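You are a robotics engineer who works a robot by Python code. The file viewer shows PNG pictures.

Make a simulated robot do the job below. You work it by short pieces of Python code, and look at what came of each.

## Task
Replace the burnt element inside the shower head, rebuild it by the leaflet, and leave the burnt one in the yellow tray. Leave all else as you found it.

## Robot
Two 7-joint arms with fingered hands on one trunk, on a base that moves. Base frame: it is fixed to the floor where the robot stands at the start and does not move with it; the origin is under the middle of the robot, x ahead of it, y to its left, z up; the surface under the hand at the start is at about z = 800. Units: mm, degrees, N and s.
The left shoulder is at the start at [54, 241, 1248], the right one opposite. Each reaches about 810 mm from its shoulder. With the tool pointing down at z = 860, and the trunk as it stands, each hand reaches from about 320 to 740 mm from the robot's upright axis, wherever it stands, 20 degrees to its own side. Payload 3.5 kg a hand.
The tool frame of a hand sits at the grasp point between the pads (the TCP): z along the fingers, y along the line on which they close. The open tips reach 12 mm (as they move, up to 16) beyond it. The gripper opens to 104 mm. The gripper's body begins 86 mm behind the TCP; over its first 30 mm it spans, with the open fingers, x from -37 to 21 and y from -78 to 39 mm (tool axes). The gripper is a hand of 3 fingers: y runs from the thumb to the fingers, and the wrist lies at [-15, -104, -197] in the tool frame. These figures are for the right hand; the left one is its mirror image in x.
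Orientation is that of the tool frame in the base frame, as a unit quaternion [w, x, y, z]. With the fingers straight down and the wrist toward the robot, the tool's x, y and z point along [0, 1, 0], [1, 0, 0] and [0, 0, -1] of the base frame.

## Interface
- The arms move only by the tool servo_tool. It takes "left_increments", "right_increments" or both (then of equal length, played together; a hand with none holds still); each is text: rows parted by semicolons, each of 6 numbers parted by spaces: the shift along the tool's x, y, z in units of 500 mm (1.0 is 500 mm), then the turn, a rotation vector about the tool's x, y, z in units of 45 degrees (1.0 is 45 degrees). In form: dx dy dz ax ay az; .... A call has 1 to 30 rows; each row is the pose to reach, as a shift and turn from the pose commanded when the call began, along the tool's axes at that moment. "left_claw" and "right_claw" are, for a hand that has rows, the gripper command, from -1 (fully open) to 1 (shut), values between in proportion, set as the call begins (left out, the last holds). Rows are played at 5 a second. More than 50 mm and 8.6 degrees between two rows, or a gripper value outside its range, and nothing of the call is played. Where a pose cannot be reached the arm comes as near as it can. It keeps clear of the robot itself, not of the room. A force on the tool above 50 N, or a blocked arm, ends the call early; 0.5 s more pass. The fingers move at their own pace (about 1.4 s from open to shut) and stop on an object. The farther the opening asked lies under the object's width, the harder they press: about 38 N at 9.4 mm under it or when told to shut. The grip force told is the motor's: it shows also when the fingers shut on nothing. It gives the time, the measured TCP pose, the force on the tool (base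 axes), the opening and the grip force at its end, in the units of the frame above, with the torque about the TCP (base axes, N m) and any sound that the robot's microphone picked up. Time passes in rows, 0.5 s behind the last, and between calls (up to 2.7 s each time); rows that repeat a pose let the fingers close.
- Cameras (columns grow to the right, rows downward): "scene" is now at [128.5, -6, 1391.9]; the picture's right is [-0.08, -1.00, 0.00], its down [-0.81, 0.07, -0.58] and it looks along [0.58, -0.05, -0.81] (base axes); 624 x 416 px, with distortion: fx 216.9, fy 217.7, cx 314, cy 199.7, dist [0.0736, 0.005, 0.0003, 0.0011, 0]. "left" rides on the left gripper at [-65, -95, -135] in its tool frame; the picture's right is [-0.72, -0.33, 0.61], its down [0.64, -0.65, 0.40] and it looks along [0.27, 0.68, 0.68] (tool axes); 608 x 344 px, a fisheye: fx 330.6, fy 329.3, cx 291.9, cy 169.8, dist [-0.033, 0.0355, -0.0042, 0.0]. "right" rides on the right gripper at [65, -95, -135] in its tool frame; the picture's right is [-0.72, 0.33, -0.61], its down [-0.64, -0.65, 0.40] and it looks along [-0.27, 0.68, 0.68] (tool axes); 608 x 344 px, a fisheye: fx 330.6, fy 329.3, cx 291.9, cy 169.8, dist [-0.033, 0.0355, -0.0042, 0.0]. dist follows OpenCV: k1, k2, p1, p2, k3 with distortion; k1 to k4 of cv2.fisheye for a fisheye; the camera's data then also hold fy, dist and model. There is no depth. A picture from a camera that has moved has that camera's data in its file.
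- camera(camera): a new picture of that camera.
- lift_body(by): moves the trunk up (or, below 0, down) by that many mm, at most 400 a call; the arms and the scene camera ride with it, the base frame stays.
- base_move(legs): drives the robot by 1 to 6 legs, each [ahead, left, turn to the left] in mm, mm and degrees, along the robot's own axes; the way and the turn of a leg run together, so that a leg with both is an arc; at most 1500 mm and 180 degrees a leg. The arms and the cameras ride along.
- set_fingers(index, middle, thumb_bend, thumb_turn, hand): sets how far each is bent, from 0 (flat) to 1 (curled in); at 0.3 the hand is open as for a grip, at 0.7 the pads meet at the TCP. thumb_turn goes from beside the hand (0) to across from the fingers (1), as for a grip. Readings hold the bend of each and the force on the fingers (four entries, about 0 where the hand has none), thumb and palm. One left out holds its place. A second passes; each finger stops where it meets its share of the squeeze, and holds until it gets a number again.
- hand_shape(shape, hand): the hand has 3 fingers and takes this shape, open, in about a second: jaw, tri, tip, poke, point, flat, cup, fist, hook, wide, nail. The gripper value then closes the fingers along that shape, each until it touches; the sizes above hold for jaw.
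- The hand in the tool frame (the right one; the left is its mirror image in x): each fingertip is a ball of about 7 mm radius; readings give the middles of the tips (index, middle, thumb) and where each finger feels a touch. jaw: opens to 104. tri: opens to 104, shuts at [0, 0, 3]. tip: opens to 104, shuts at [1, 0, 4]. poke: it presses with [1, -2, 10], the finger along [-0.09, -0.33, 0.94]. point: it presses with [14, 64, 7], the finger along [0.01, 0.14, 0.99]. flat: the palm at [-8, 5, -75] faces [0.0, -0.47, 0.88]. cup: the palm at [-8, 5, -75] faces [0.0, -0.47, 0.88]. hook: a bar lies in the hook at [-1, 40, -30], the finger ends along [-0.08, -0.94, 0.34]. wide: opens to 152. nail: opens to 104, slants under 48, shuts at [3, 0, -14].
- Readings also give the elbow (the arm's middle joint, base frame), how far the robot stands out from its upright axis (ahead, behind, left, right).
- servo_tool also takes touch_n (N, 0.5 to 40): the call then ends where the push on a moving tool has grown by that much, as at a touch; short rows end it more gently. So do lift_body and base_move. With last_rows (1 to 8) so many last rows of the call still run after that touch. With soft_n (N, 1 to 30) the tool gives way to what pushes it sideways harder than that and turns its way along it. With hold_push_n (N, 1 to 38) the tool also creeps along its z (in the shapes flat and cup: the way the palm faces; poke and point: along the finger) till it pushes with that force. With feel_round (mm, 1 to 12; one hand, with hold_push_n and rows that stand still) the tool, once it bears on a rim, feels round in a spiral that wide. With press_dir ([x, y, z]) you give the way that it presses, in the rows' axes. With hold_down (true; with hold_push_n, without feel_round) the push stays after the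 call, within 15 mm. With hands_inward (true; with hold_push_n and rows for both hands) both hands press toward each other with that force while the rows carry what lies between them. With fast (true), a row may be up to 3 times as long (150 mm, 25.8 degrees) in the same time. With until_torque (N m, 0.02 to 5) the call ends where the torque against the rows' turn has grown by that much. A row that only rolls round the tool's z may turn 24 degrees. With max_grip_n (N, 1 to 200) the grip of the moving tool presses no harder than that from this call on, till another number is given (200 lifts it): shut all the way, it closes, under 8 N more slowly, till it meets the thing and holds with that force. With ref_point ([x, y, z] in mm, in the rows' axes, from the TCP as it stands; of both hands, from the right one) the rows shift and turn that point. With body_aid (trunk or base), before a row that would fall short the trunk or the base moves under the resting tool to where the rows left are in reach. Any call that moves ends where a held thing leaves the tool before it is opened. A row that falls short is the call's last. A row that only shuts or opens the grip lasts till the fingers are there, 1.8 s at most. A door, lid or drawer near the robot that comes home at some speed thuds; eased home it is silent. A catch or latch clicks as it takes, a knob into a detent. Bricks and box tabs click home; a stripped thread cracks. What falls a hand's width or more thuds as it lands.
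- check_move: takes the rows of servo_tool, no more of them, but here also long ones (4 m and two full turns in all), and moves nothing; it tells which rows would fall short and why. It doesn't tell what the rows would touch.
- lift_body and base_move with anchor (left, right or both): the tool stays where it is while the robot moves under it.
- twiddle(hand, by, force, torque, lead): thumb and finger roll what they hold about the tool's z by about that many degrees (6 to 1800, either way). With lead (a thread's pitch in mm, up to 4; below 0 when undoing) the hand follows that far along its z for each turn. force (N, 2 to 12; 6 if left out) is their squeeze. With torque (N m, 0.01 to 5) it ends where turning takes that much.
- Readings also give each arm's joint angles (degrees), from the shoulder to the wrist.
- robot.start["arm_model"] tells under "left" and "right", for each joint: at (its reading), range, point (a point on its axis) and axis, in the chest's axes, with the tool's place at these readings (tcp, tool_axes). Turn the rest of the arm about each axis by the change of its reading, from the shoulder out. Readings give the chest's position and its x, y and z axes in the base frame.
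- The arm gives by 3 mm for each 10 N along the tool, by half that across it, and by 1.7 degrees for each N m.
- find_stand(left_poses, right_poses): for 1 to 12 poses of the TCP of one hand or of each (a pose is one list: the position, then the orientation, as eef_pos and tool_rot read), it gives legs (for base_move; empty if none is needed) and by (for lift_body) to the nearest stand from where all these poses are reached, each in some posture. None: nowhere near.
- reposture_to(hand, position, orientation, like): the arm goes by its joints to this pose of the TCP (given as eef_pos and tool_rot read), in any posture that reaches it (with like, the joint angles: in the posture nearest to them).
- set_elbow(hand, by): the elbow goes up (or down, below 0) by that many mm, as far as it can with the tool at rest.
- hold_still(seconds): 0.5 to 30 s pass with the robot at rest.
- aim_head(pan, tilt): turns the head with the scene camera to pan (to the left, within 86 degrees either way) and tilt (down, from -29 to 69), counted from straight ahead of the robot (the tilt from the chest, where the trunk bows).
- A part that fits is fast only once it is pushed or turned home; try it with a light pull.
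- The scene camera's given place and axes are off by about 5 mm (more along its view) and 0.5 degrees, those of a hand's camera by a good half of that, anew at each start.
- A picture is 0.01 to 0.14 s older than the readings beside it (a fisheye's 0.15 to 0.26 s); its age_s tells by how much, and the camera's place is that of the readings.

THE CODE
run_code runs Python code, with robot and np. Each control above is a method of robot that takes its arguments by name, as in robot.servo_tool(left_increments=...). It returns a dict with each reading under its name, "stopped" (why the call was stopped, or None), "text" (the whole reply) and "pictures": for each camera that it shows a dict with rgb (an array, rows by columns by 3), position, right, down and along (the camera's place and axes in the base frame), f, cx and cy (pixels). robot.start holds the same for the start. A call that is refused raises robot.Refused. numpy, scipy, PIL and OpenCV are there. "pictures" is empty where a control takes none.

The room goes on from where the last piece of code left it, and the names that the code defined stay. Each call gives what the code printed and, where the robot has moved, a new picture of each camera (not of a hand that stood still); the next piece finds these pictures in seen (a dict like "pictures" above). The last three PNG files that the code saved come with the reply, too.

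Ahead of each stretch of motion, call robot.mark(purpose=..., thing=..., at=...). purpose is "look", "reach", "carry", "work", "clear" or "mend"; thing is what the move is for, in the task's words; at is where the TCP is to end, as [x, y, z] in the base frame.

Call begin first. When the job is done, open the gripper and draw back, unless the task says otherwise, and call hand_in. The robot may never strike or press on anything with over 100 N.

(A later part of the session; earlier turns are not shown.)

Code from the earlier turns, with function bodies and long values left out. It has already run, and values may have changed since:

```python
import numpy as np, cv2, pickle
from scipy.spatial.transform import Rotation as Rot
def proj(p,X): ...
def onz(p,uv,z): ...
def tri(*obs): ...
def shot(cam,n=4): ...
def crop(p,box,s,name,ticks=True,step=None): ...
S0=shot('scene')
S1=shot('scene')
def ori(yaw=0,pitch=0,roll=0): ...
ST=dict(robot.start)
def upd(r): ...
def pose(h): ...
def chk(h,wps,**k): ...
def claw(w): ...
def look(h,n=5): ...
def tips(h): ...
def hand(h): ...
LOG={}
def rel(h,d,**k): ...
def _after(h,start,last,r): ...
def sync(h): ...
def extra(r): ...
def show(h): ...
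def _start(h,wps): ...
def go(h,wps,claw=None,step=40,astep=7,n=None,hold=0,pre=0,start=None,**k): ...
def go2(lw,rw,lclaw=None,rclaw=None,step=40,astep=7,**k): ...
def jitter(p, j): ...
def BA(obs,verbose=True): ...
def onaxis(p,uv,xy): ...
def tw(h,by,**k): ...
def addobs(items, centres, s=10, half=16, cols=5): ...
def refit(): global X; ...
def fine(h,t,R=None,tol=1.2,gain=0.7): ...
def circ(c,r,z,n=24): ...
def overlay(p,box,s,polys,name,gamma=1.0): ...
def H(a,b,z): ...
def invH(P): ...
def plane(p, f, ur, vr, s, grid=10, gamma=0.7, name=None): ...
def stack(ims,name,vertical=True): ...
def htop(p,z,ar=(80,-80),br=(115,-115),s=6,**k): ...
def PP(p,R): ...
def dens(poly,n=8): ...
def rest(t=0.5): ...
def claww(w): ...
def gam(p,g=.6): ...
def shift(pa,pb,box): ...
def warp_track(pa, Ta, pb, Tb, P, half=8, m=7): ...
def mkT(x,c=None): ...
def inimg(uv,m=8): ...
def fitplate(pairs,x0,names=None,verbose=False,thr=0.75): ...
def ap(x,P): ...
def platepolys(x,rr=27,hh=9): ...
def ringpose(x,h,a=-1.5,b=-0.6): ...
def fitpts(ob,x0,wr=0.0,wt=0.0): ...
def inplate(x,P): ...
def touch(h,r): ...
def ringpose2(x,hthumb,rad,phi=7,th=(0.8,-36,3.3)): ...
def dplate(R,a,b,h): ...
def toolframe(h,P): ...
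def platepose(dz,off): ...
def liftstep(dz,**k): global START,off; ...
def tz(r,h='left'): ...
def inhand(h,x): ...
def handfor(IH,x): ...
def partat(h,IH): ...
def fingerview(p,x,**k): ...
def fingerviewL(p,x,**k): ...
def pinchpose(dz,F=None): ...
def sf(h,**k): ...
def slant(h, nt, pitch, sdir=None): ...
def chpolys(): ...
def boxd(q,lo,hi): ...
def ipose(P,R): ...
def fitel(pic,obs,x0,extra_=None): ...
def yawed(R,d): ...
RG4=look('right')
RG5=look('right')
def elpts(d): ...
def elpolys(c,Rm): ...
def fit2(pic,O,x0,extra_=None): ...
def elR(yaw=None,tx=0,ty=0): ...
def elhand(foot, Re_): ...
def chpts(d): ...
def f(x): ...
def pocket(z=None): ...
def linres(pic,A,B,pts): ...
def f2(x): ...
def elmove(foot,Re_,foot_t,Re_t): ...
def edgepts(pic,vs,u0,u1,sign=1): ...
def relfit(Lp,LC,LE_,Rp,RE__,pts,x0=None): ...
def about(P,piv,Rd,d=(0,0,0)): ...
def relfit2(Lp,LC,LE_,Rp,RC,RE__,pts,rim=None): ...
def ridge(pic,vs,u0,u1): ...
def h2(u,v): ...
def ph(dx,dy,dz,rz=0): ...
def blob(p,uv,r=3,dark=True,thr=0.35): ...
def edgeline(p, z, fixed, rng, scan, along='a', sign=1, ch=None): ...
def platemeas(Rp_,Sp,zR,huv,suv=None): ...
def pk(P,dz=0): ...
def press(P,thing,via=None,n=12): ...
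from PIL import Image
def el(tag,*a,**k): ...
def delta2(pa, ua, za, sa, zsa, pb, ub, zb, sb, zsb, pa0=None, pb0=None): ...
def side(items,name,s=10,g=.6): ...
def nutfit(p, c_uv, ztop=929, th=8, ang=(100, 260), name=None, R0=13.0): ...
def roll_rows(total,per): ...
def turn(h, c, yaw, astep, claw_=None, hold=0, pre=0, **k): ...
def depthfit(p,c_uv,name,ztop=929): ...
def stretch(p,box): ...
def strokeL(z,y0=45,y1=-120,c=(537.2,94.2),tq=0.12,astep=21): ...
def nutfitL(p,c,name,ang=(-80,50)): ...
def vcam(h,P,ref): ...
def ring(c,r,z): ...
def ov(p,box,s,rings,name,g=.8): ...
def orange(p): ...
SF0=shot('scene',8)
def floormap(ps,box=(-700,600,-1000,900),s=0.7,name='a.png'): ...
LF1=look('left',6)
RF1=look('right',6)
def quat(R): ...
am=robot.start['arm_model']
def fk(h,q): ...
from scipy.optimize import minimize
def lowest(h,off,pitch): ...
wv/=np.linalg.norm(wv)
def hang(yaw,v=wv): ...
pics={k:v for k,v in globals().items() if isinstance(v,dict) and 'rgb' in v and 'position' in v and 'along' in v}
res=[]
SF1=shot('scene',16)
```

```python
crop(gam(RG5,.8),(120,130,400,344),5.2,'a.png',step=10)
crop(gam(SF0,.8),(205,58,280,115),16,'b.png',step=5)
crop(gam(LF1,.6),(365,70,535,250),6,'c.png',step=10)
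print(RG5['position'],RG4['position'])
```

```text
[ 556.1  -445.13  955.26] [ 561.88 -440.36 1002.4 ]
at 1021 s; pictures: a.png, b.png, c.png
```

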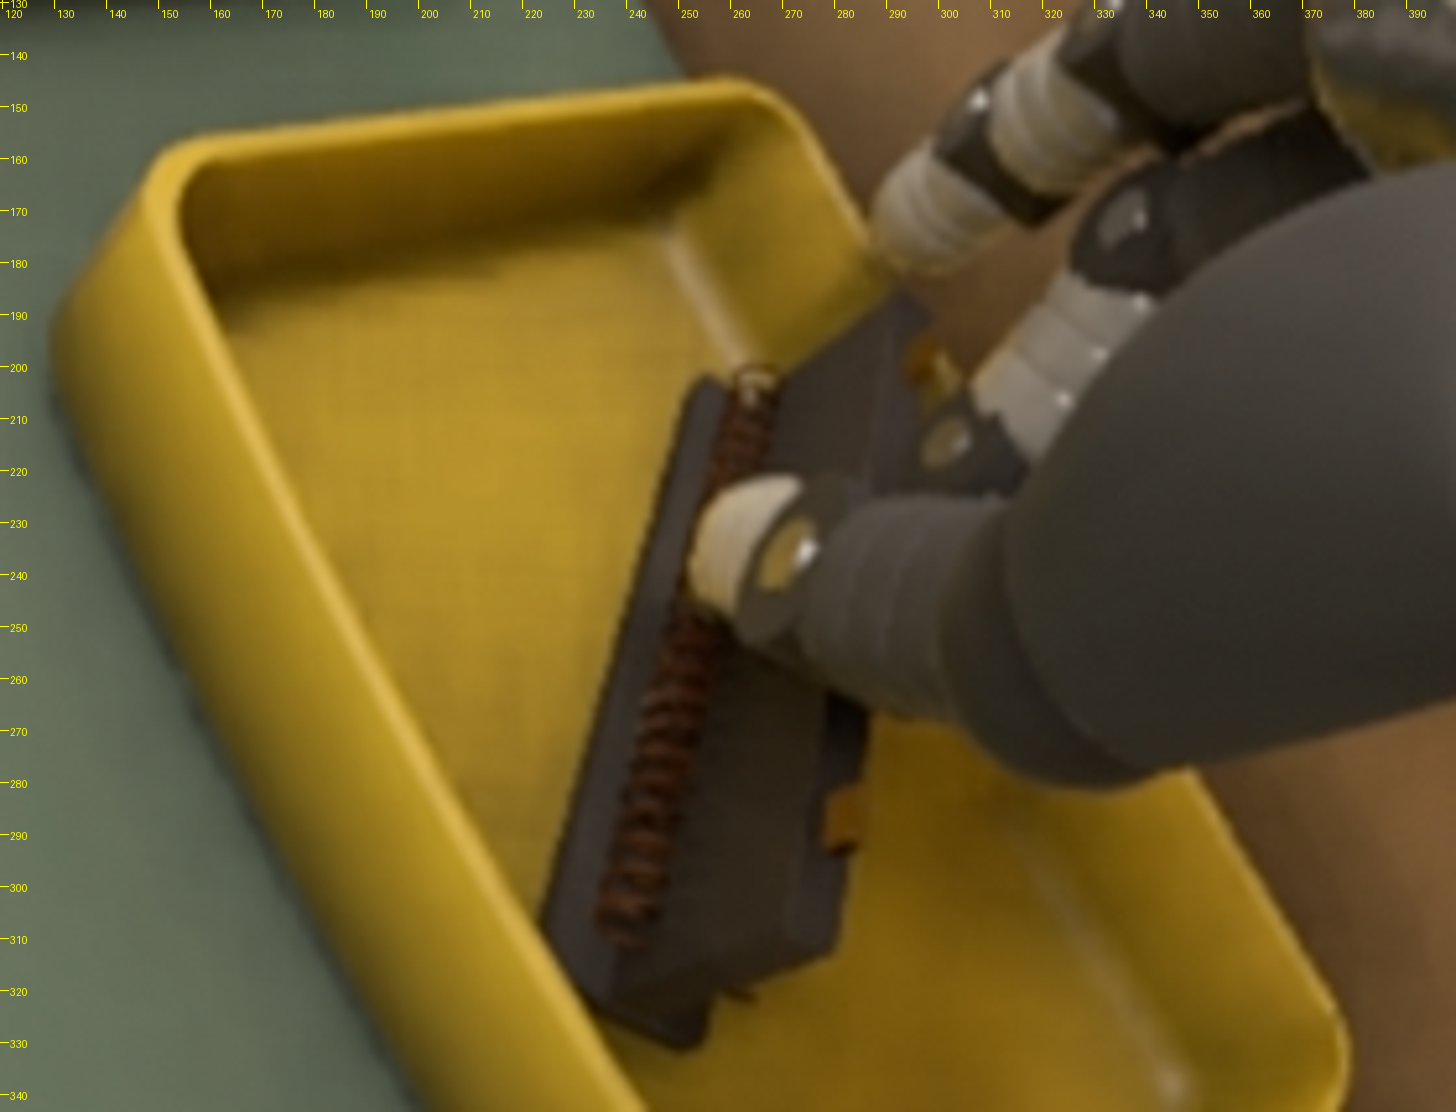

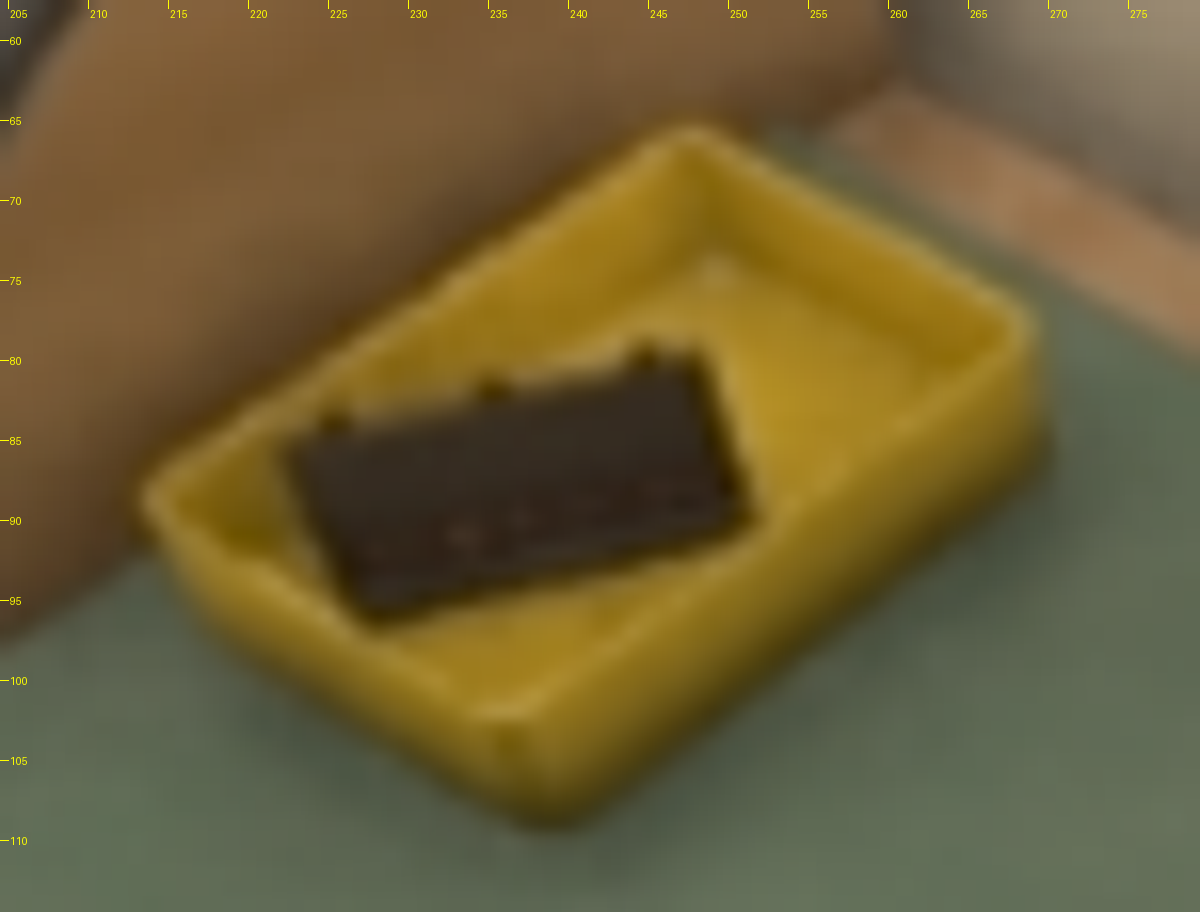

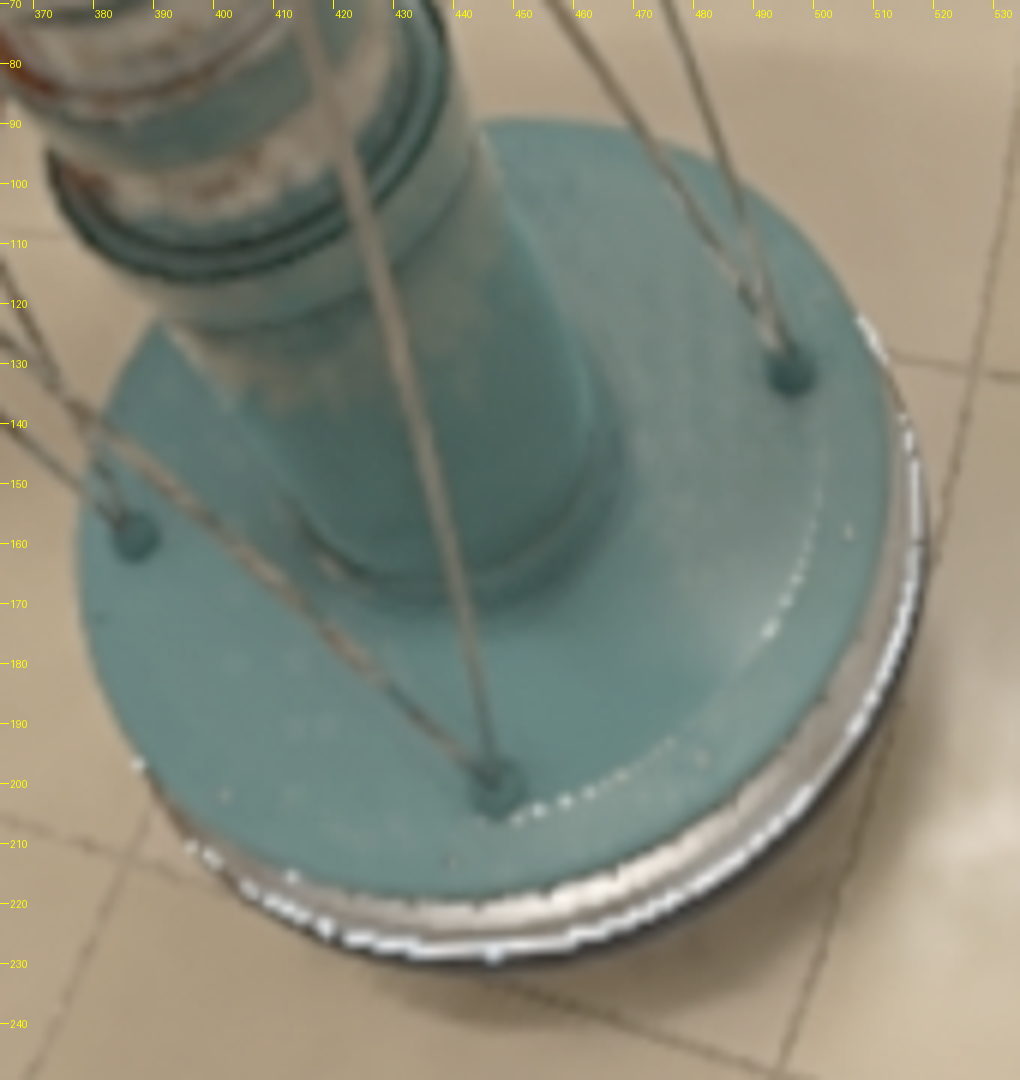

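```python
for z in (834,838,842):
    c=[onz(SF0,uv,z) for uv in ((212.5,88.5),(247.7,64.8),(270,77.5),(236,103))]
    print(z,np.round(c),[round(np.linalg.norm(c[i]-c[(i+1)%4])) for i in range(4)])
    c=[onz(RG5,uv,z) for uv in ((144,156),(267,143),(384,337))]; print('  RG5',np.round(c),[round(np.linalg.norm(c[i]-c[i+1])) for i in range(2)])
print(tri((RG5,(150,160)),(SF0,(235.7,102))),tri((RG5,(262,146)),(SF0,(213.8,88.3))),tri((RG5,(378,333)),(SF0,(247.7,65.8))))
print('bottom corner',onz(RG5,(129,198),812),onz(SF0,(239,109.3),812))
print('element',[np.round(onz(SF0,uv,816)) for uv in ((227.5,97),(252,90))])
print('anchors',tri((LF1,(447,201.5)),(RF1,(146.5,171.5))))
print('base rim',[np.round(np.linalg.norm(onz(LF1,(447,230),z)[:2])) for z in (0,50,100,150,200)],[np.round(np.linalg.norm(onz(LF1,(378,165),z)[:2])) for z in (100,150,200,250,300)])
```

```text
834 [[ 742. -384.  834.]
 [ 737. -535.  834.]
 [ 637. -529.  834.]
 [ 642. -380.  834.]] [151, 100, 149, 100]
  RG5 [[ 647. -378.  834.]
 [ 751. -381.  834.]
 [ 745. -546.  834.]] [103, 164]
838 [[ 737. -381.  838.]
 [ 731. -531.  838.]
 [ 632. -525.  838.]
 [ 637. -377.  838.]] [150, 99, 148, 99]
  RG5 [[ 644. -380.  838.]
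 [ 744. -384.  838.]
 [ 739. -542.  838.]] [100, 159]
842 [[ 731. -378.  842.]
 [ 726. -526.  842.]
 [ 628. -521.  842.]
 [ 633. -374.  842.]] [148, 98, 147, 98]
  RG5 [[ 641. -382.  842.]
 [ 738. -386.  842.]
 [ 733. -539.  842.]] [97, 153]
(array([ 646.43, -382.18,  835.55]), array([1.8, 1.8])) (array([ 736.35, -385.23,  837.4 ]), array([0.78, 0.78])) (array([ 745.89, -541.  ,  827.86]), array([2.82, 2.82]))
bottom corner [ 642.76 -388.42  812.  ] [ 640.67 -381.54  812.  ]
element [array([ 702., -397.,  816.]), array([ 664., -467.,  816.])]
anchors (array([167.  ,  74.89, 277.42]), array([0.96, 0.96]))
base rim [np.float64(194.0), np.float64(205.0), np.float64(217.0), np.float64(230.0), np.float64(243.0)] [np.float64(302.0), np.float64(274.0), np.float64(247.0), np.float64(224.0), np.float64(204.0)]
at 1021 s; pictures: none, as the robot has not moved
```

```python
robot.mark(purpose='mend',thing='yellow tray (to scoop up the knob)',at=[672,-362,828])
r=upd(robot.aim_head(pan=-25,tilt=25))
sync('left'); sync('right')
lw=[(np.array([420,260,1000.]),ori(-40,0,0))]
rw=[(np.array([560,-300,960.]),ori(40,0,0)),(np.array([660,-340,890.]),ori(5,0,0)),(np.array([672,-345,845.]),ori(0,0,0))]
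chk('right',rw)
r=go2(lw,rw,rclaw=claw(4),step=35)
r=go('right',[(np.array([672,-347,830.]),ori(0,0,0))],hold=2,step=8,start=pose('right'))
TR0=look('right',6); TS0=shot('scene',12); hand('right')
Image.fromarray(gam(TS0,.8)['rgb']).resize((1248,832),Image.BICUBIC).save('a.png')
```

```text
right every row is in reach
right fingertips at the last pose, as now bent (base frame): [[703.0, -343.0, 842.0], [703.0, -360.0, 842.0], [638.0, -348.0, 843.0]]
left p [ 419.3  259.7 1001.5] ypr [-40.2   -0.25  -0.26] F [0.4, 1.1, -0.7] T [-0.02, -0.02, 0.0] w 43.1 g 0.1 | t 1026.5
right p [ 671.3 -348.1  847.8] ypr [ 0.   -0.   -0.32] F [0.3, 0.0, -0.1] T [0.0, -0.03, -0.04] w 4.4 g 0.0 | t 1026.5
right p [ 672.5 -346.8  829.9] ypr [ 0.    0.08 -0.41] F [0.0, 0.3, -0.3] T [0.0, 0.02, 0.01] w 4.4 g 0.1 | t 1027.8
   tips [[5.9, 9.2, 4.0], [-10.8, 9.8, 4.2], [-0.1, -10.0, 3.0]] ff [0.0, 0.0, 0.0, 0.1, 0.0, 0.0]
at 1028 s; pictures: scene, right, left, a.png
```

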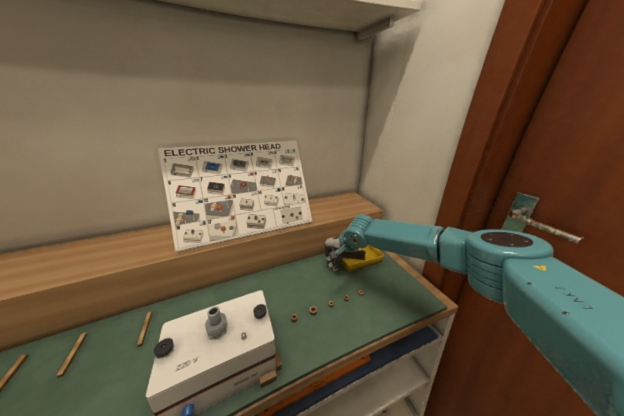

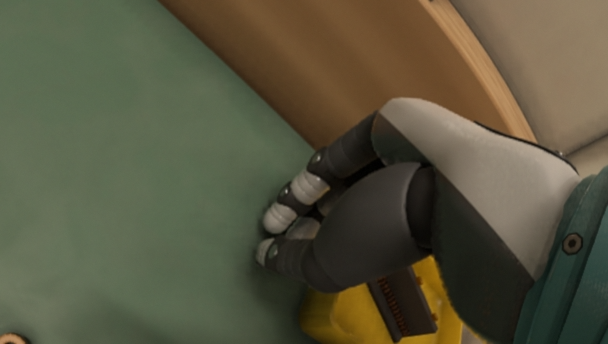

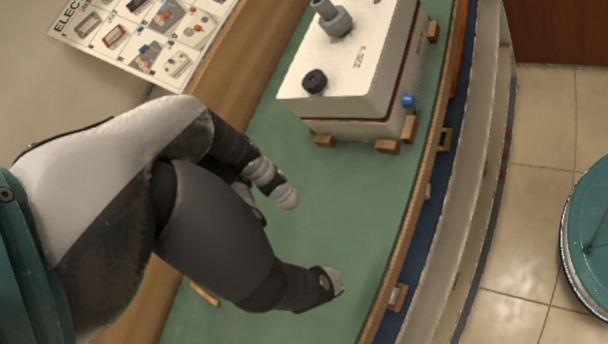

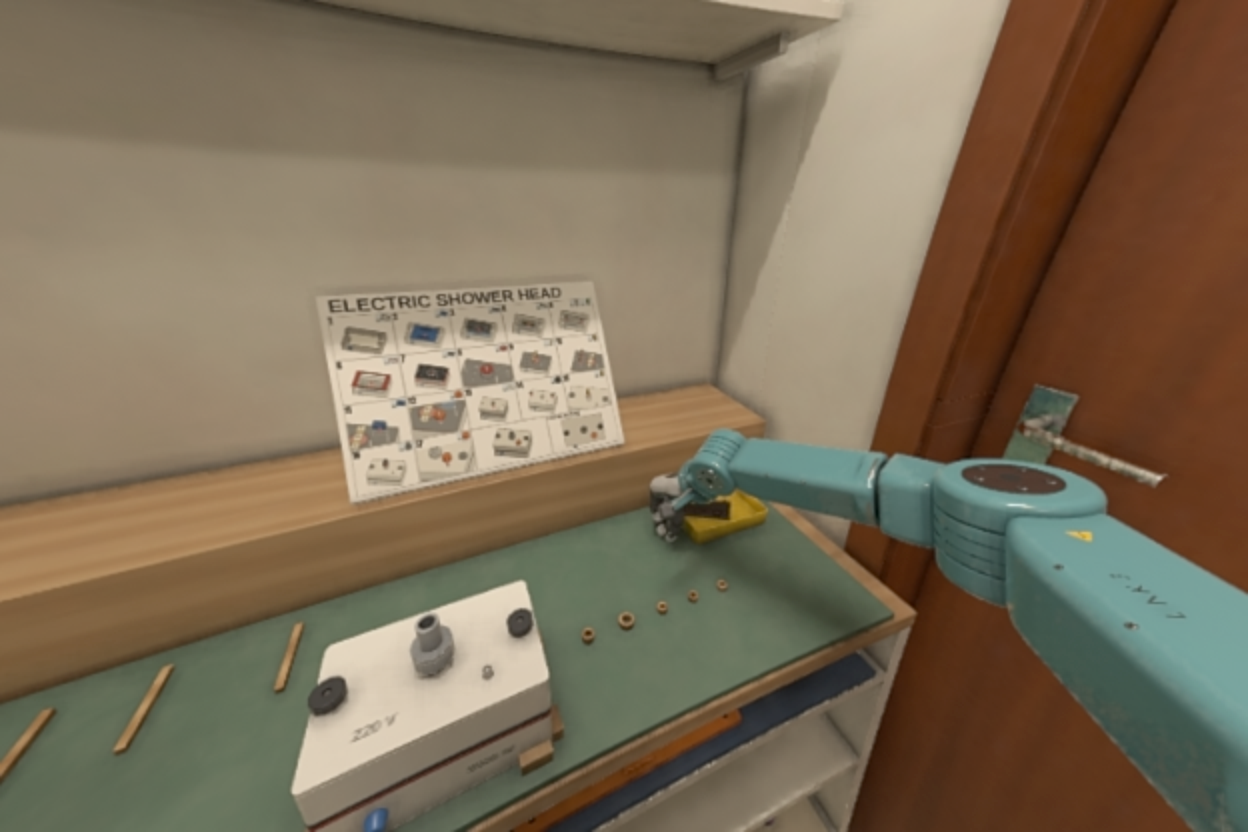

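```python
P=pose('right')
r=go('right',[(P[0]+[0,-21,0],P[1])],hold=2,step=3,start=P,touch_n=4)
hand('right'); touch('right',r)
TR1=look('right',6); TS1=shot('scene',12)
print(shift(TS0,TS1,(366,244,386,266)),shift(TS0,TS1,(280,300,340,325)))
side([(TS0,(362,258),28),(TS1,(362,258),28)],'a.png',s=11,g=.9)
```

```text
right p [ 672.6 -368.6  827.7] ypr [ 0.    0.08 -0.41] F [0.3, 0.2, 0.2] T [-0.03, 0.01, 0.02] w 4.4 g 0.1 | t 1030.3
   tips [[5.9, 9.2, 4.0], [-10.8, 9.8, 4.2], [-0.1, -10.0, 3.0]] ff [0.0, 0.6, 0.0, 0.0, 0.0, 0.0]
    ['right_touch: [-, [-19.0, 24.8, -8.1], -]']
[1.19, -0.88, 0.87] [0.02, 0.0, 0.99]
at 1030 s; pictures: scene, right, a1.png, a.png
```

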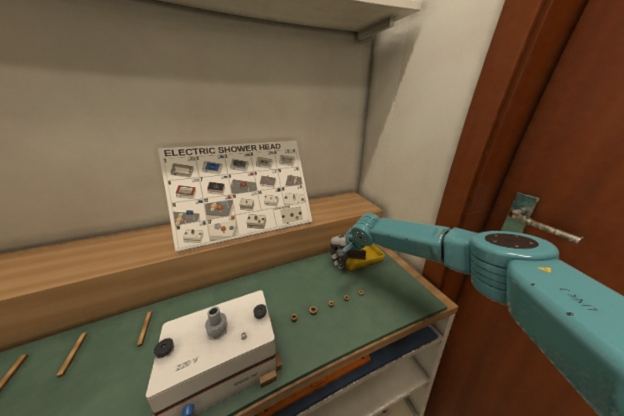

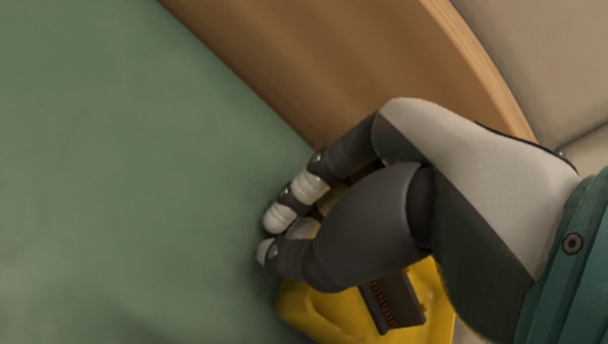

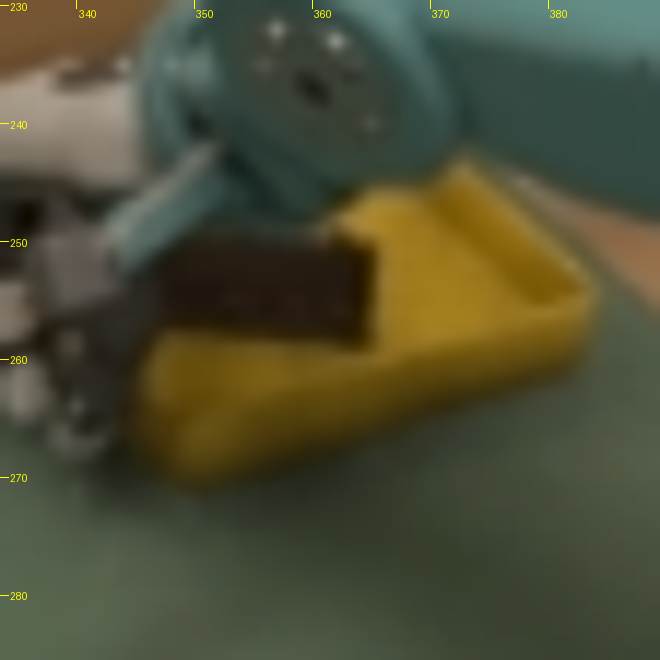

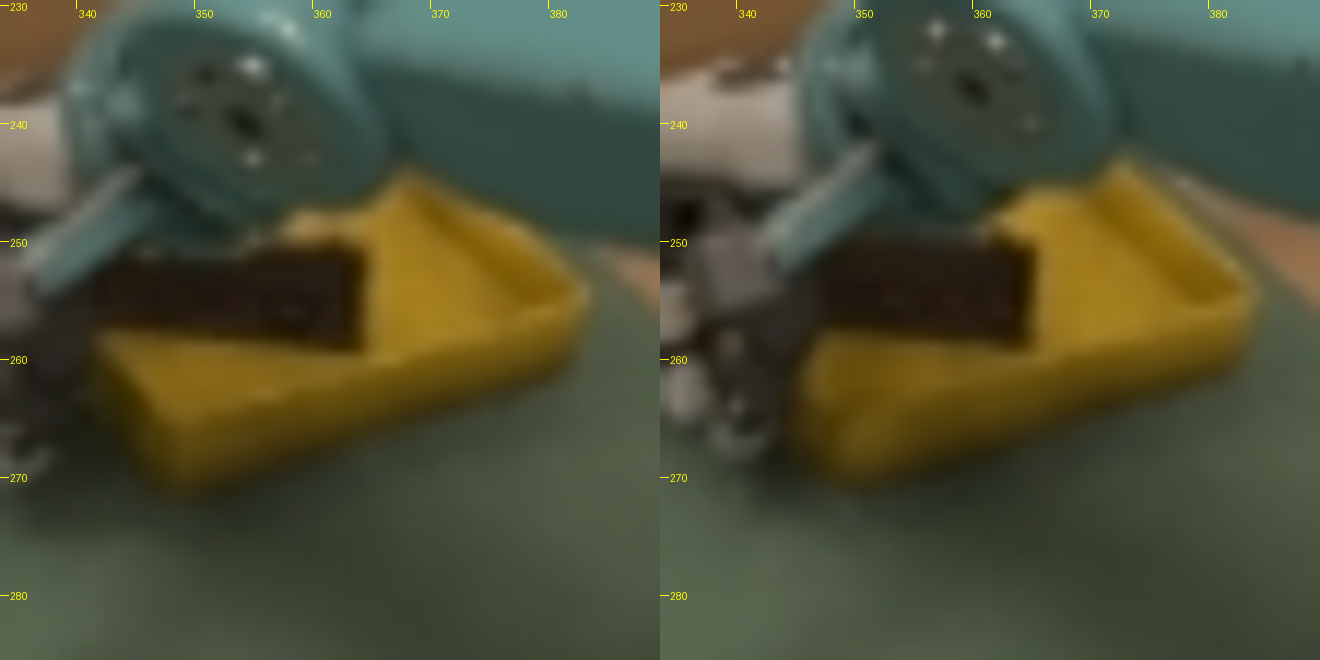

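```python
TRAY0=dict(center=np.array([691.,-458.]),yaw=-2.3)
robot.mark(purpose='mend',thing='burnt element (set aside to free the tray)',at=[683,-436,848])
P=pose('right')
Re=ori(-27,0,0)
wps=[(P[0]+[0,8,6],P[1]),(np.array([672,-362,875.]),ori(-6,0,0)),(np.array([678,-410,895.]),ori(-20,0,0)),(np.array([683,-436,888.]),Re)]
chk('right',wps)
r=go('right',wps,claw=claw(42),hold=2,start=P,step=25)
TR2=look('right',8); hand('right'); print(ST['right_elbow'],ST['stands out'])
crop(gam(TR2,.7),(150,130,400,344),5.5,'a.png',step=10)
```

```text
right every row is in reach
right fingertips at the last pose, as now bent (base frame): [[693.0, -435.0, 884.0], [685.0, -450.0, 884.0], [674.0, -432.0, 885.0]]
right p [ 682.9 -435.   888.6] ypr [-27.07  -0.35   0.08] F [-0.8, -0.2, 0.2] T [-0.01, 0.03, 0.0] w 41.2 g 0.1 | t 1032.2
   tips [[5.9, 27.6, 3.8], [-10.8, 27.9, 4.1], [0.9, -29.1, 2.6]] ff [0.0, 0.0, 0.0, 0.1, 0.0, 0.0]
[308.3, -439.7, 1124.9] [739.0, 240.0, 600.0, 502.0]
at 1032 s; pictures: scene, right, a.png
```

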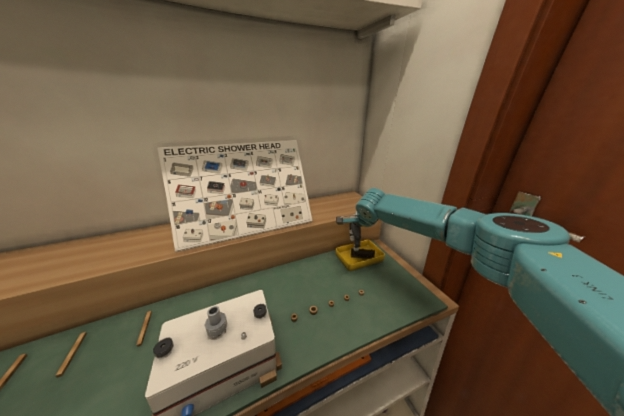

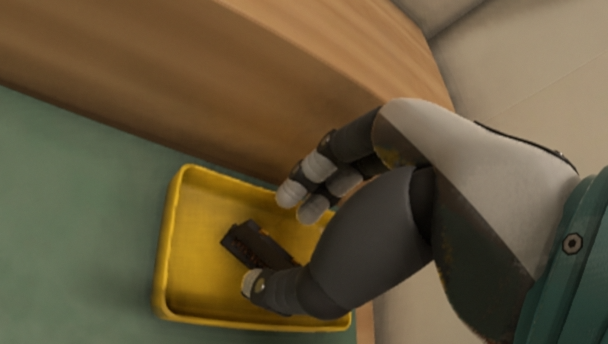

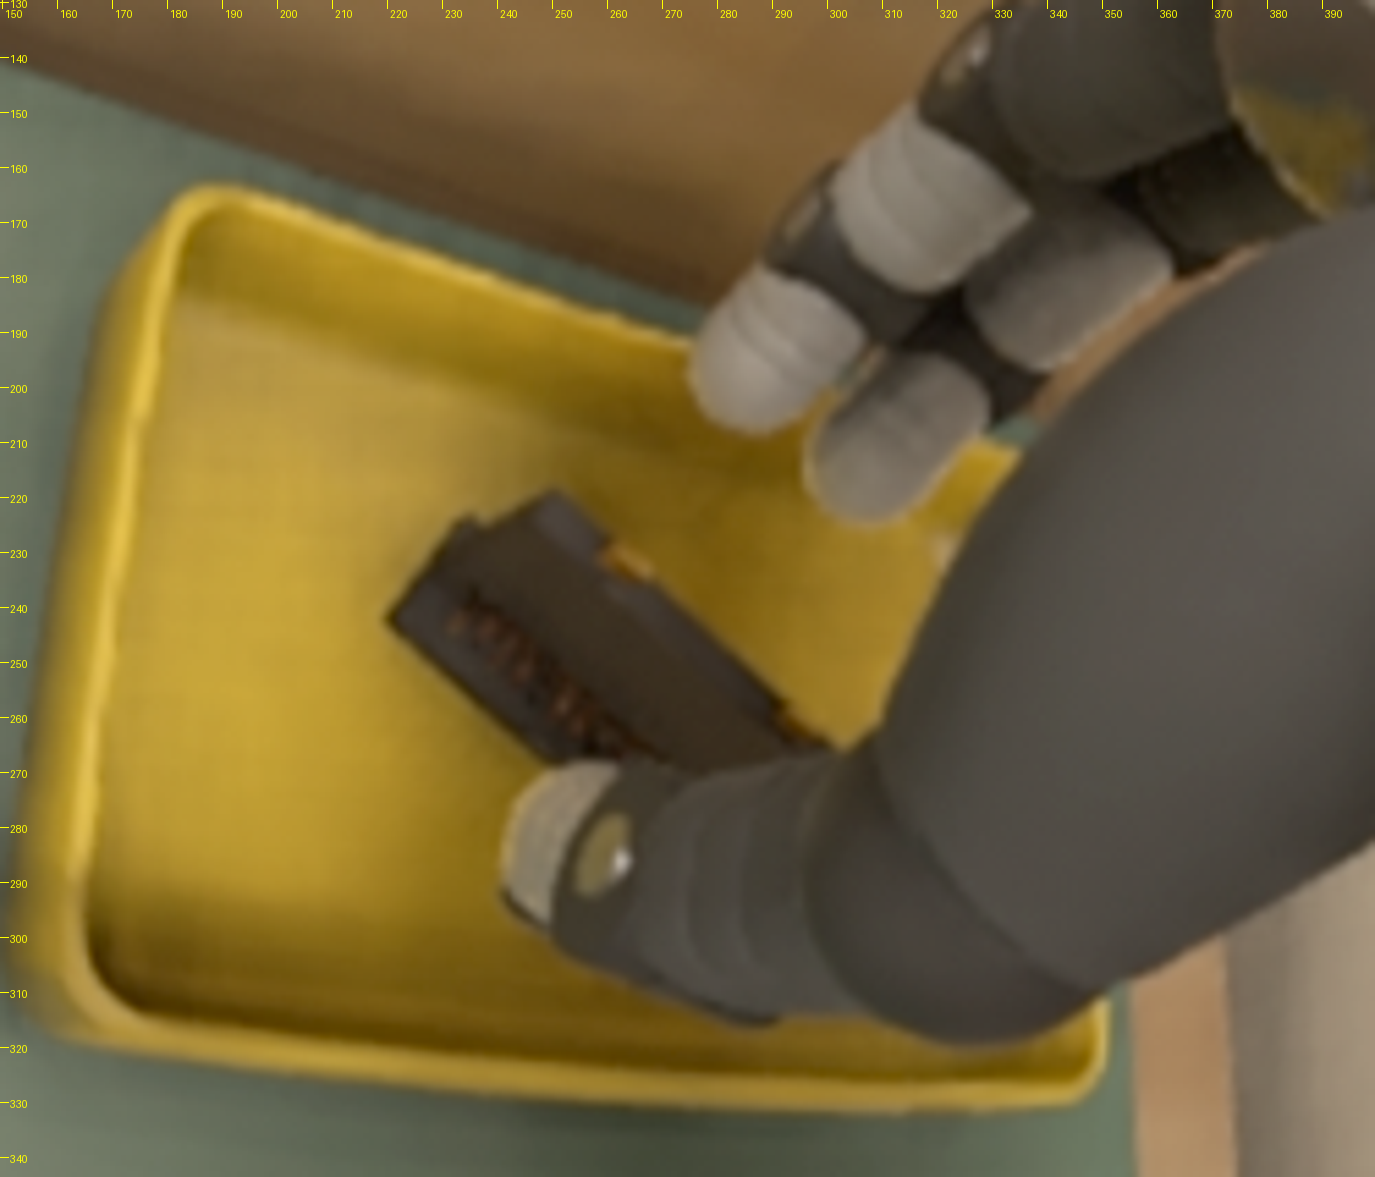

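```python
for z in (846,850,854): print(z,onz(TR2,(249.5,222),z),onz(TR2,(263.5,231.5),z),onz(TR2,(296,262),z))
print('flange',onz(TR2,(219.5,242),816),onz(TR2,(235,223),816))
print(tri((TR2,(263.5,231.5)),(SF0,(225.3,83.6))))
def linefit(p,uvs,z):
    X=np.array([onz(p,uv,z)[:2] for uv in uvs]); c=X.mean(0); d=np.linalg.svd(X-c)[2][0]; return c,np.degrees(np.arctan2(d[1],d[0]))%180
for z in (835,837,839):
    print(z,'left',linefit(TR2,[(178.5,175),(171.5,210),(165.5,260),(162,295)],z),'far',linefit(TR2,[(200,164.5),(240,180),(270,190.5)],z),'near',linefit(TR2,[(175,320),(230,327),(300,331.5),(340,330.5)],z),'right',onz(TR2,(351,315),z))
print(LOG['burnt_grip'])
```

```text
846 [ 706.77 -441.77  846.  ] [ 702.19 -452.81  846.  ] [ 684.18 -479.78  846.  ]
850 [ 705.09 -439.41  850.  ] [ 700.62 -450.2   850.  ] [ 683.01 -476.56  850.  ]
854 [ 703.42 -437.05  854.  ] [ 699.04 -447.59  854.  ] [ 681.85 -473.34  854.  ]
flange [ 698.73 -434.73  816.  ] [ 715.88 -446.85  816.  ]
(array([ 693.59, -419.07,  866.28]), array([17.42, 17.42]))
835 left (array([ 691.63, -391.03]), np.float64(178.1089830999924)) far (array([ 742.42, -437.44]), np.float64(86.10761545314045)) near (array([ 636.43, -463.32]), np.float64(87.57413151855113)) right [ 646.48 -544.48  835.  ]
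837 left (array([ 691.  , -390.46]), np.float64(178.1089830999924)) far (array([ 741.25, -436.37]), np.float64(86.10761545314051)) near (array([ 636.39, -461.97]), np.float64(87.57413151855111)) right [ 646.33 -542.28  837.  ]
839 left (array([ 690.37, -389.88]), np.float64(178.10898309999234)) far (array([ 740.09, -435.31]), np.float64(86.10761545314045)) near (array([ 636.35, -460.63]), np.float64(87.57413151855113)) right [ 646.18 -540.08  839.  ]
(array([530.9,  10.6, 850.7]), array([[-0.88,  0.46,  0.11],
       [ 0.47,  0.87,  0.17],
       [-0.02,  0.2 , -0.98]]), [[6.2, 49.7, 3.8], [-8.3, 3.1, -0.3], [4.8, -6.1, 2.3]])
at 1032 s; pictures: none, as the robot has not moved
```

```python
import inspect
S=shot('scene',4); L=look('left',4); Rr=look('right',4)
Image.fromarray(S['rgb']).resize((1248,832),Image.BICUBIC).save('s.png')
Image.fromarray(L['rgb']).resize((1216,688),Image.BICUBIC).save('l.png')
Image.fromarray(Rr['rgb']).resize((1216,688),Image.BICUBIC).save('r.png')
show('left'); show('right')
print({k:ST[k] for k in ST if k not in('text',)})
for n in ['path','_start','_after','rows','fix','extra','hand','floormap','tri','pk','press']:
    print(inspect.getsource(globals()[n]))
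```

```text
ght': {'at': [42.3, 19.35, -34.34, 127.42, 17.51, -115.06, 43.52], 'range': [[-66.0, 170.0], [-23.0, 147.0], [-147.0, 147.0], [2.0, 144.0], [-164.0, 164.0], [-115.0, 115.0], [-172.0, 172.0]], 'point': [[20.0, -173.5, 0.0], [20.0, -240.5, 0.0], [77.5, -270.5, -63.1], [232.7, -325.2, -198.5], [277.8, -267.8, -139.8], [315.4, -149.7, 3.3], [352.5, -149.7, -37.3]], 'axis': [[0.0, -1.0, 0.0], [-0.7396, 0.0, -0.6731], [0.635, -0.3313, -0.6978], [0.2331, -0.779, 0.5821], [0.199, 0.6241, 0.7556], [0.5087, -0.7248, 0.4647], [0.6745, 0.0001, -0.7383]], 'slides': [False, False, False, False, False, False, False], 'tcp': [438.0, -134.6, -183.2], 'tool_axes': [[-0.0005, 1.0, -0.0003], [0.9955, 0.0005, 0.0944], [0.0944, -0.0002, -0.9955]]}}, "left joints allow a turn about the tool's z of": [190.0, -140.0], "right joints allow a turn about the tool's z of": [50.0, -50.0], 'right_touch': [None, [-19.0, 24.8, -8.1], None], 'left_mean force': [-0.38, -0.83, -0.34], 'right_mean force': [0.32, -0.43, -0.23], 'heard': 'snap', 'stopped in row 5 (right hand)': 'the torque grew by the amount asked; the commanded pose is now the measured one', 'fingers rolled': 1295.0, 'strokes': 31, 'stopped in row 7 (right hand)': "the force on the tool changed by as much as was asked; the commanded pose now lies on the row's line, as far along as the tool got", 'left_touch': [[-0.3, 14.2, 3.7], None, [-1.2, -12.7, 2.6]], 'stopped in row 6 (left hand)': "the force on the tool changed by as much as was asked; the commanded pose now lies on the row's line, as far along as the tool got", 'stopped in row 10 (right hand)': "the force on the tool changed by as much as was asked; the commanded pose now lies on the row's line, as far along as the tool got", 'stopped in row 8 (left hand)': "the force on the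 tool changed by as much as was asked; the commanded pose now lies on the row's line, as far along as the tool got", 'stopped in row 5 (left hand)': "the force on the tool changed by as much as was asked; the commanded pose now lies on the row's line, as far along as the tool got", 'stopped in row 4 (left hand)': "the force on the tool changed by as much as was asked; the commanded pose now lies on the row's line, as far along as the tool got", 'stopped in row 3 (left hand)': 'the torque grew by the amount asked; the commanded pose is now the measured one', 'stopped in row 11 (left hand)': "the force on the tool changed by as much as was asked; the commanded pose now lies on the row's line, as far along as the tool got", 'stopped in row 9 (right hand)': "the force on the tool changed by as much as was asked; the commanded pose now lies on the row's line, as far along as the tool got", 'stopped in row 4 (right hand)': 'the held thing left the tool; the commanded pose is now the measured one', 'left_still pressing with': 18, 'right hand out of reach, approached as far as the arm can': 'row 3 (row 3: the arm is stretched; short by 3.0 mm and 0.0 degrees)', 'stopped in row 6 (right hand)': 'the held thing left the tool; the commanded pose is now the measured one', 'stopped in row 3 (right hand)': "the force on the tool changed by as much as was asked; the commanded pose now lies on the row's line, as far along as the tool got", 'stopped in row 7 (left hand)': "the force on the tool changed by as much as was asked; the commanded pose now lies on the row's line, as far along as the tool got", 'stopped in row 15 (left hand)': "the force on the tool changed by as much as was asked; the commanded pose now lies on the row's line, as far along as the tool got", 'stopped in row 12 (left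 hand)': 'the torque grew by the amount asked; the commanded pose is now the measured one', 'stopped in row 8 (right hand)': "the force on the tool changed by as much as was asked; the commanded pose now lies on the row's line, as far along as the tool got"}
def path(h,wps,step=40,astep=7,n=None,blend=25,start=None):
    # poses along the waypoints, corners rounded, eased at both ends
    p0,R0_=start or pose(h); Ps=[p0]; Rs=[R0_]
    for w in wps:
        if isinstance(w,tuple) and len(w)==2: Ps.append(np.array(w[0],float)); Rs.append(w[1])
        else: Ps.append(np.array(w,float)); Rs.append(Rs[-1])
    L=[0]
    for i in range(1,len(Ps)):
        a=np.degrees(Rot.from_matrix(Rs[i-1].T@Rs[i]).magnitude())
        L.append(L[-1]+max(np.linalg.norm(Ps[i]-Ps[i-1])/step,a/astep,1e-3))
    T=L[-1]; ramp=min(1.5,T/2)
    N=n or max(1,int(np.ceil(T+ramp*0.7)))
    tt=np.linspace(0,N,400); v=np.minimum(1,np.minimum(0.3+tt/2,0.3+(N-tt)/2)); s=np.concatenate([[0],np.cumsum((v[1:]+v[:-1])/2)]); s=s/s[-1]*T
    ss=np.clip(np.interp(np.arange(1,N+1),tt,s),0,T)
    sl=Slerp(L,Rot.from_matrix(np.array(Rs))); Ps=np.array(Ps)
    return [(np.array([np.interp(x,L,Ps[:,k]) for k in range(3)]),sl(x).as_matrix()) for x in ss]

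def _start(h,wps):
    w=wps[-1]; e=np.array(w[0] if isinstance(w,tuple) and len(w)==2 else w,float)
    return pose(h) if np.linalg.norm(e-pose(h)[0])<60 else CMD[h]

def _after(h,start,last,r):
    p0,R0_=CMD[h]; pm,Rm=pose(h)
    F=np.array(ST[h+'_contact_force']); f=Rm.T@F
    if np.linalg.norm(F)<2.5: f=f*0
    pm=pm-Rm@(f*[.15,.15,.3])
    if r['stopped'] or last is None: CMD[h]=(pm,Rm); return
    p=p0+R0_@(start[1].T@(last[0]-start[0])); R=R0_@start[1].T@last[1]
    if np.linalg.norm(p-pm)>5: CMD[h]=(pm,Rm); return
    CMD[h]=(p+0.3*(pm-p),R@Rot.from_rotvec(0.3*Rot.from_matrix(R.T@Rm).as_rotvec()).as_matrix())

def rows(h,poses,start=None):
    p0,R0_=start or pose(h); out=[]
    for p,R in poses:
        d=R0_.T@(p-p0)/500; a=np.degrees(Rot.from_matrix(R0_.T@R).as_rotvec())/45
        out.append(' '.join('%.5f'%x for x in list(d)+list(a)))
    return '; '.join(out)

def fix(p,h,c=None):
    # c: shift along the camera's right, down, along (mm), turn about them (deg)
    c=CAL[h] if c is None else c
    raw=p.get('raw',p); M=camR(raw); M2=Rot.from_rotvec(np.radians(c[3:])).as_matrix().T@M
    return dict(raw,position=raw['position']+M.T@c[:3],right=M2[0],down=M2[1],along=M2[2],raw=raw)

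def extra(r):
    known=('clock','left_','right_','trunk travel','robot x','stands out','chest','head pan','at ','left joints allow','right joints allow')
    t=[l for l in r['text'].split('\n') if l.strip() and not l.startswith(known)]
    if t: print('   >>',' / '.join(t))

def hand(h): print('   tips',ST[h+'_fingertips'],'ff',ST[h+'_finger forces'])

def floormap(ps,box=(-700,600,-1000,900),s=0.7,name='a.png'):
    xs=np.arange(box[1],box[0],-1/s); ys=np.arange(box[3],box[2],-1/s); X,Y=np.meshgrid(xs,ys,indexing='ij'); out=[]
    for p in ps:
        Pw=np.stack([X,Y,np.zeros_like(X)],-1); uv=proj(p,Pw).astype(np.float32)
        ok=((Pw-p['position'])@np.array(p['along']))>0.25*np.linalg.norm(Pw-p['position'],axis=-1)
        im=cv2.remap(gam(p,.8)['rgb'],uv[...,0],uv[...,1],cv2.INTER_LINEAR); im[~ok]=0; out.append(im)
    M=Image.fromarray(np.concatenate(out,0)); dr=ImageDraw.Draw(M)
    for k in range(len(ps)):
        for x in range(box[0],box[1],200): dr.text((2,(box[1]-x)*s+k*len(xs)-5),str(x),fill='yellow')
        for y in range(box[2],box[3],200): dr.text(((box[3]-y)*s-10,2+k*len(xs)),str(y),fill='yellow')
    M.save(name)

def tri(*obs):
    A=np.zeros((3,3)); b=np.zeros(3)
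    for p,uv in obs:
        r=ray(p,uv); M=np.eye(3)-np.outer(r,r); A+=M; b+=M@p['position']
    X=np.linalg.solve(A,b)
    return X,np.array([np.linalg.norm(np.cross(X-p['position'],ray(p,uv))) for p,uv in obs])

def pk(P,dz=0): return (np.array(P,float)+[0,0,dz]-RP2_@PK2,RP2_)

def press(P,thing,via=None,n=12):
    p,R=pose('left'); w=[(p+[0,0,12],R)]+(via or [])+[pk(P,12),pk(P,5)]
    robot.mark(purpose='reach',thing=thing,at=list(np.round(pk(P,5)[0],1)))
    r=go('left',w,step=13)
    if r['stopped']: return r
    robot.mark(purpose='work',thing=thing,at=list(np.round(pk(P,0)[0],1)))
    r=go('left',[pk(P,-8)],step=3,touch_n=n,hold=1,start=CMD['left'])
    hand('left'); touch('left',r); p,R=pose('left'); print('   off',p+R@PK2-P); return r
at 1032 s; pictures: s.png, l.png, r.png
```

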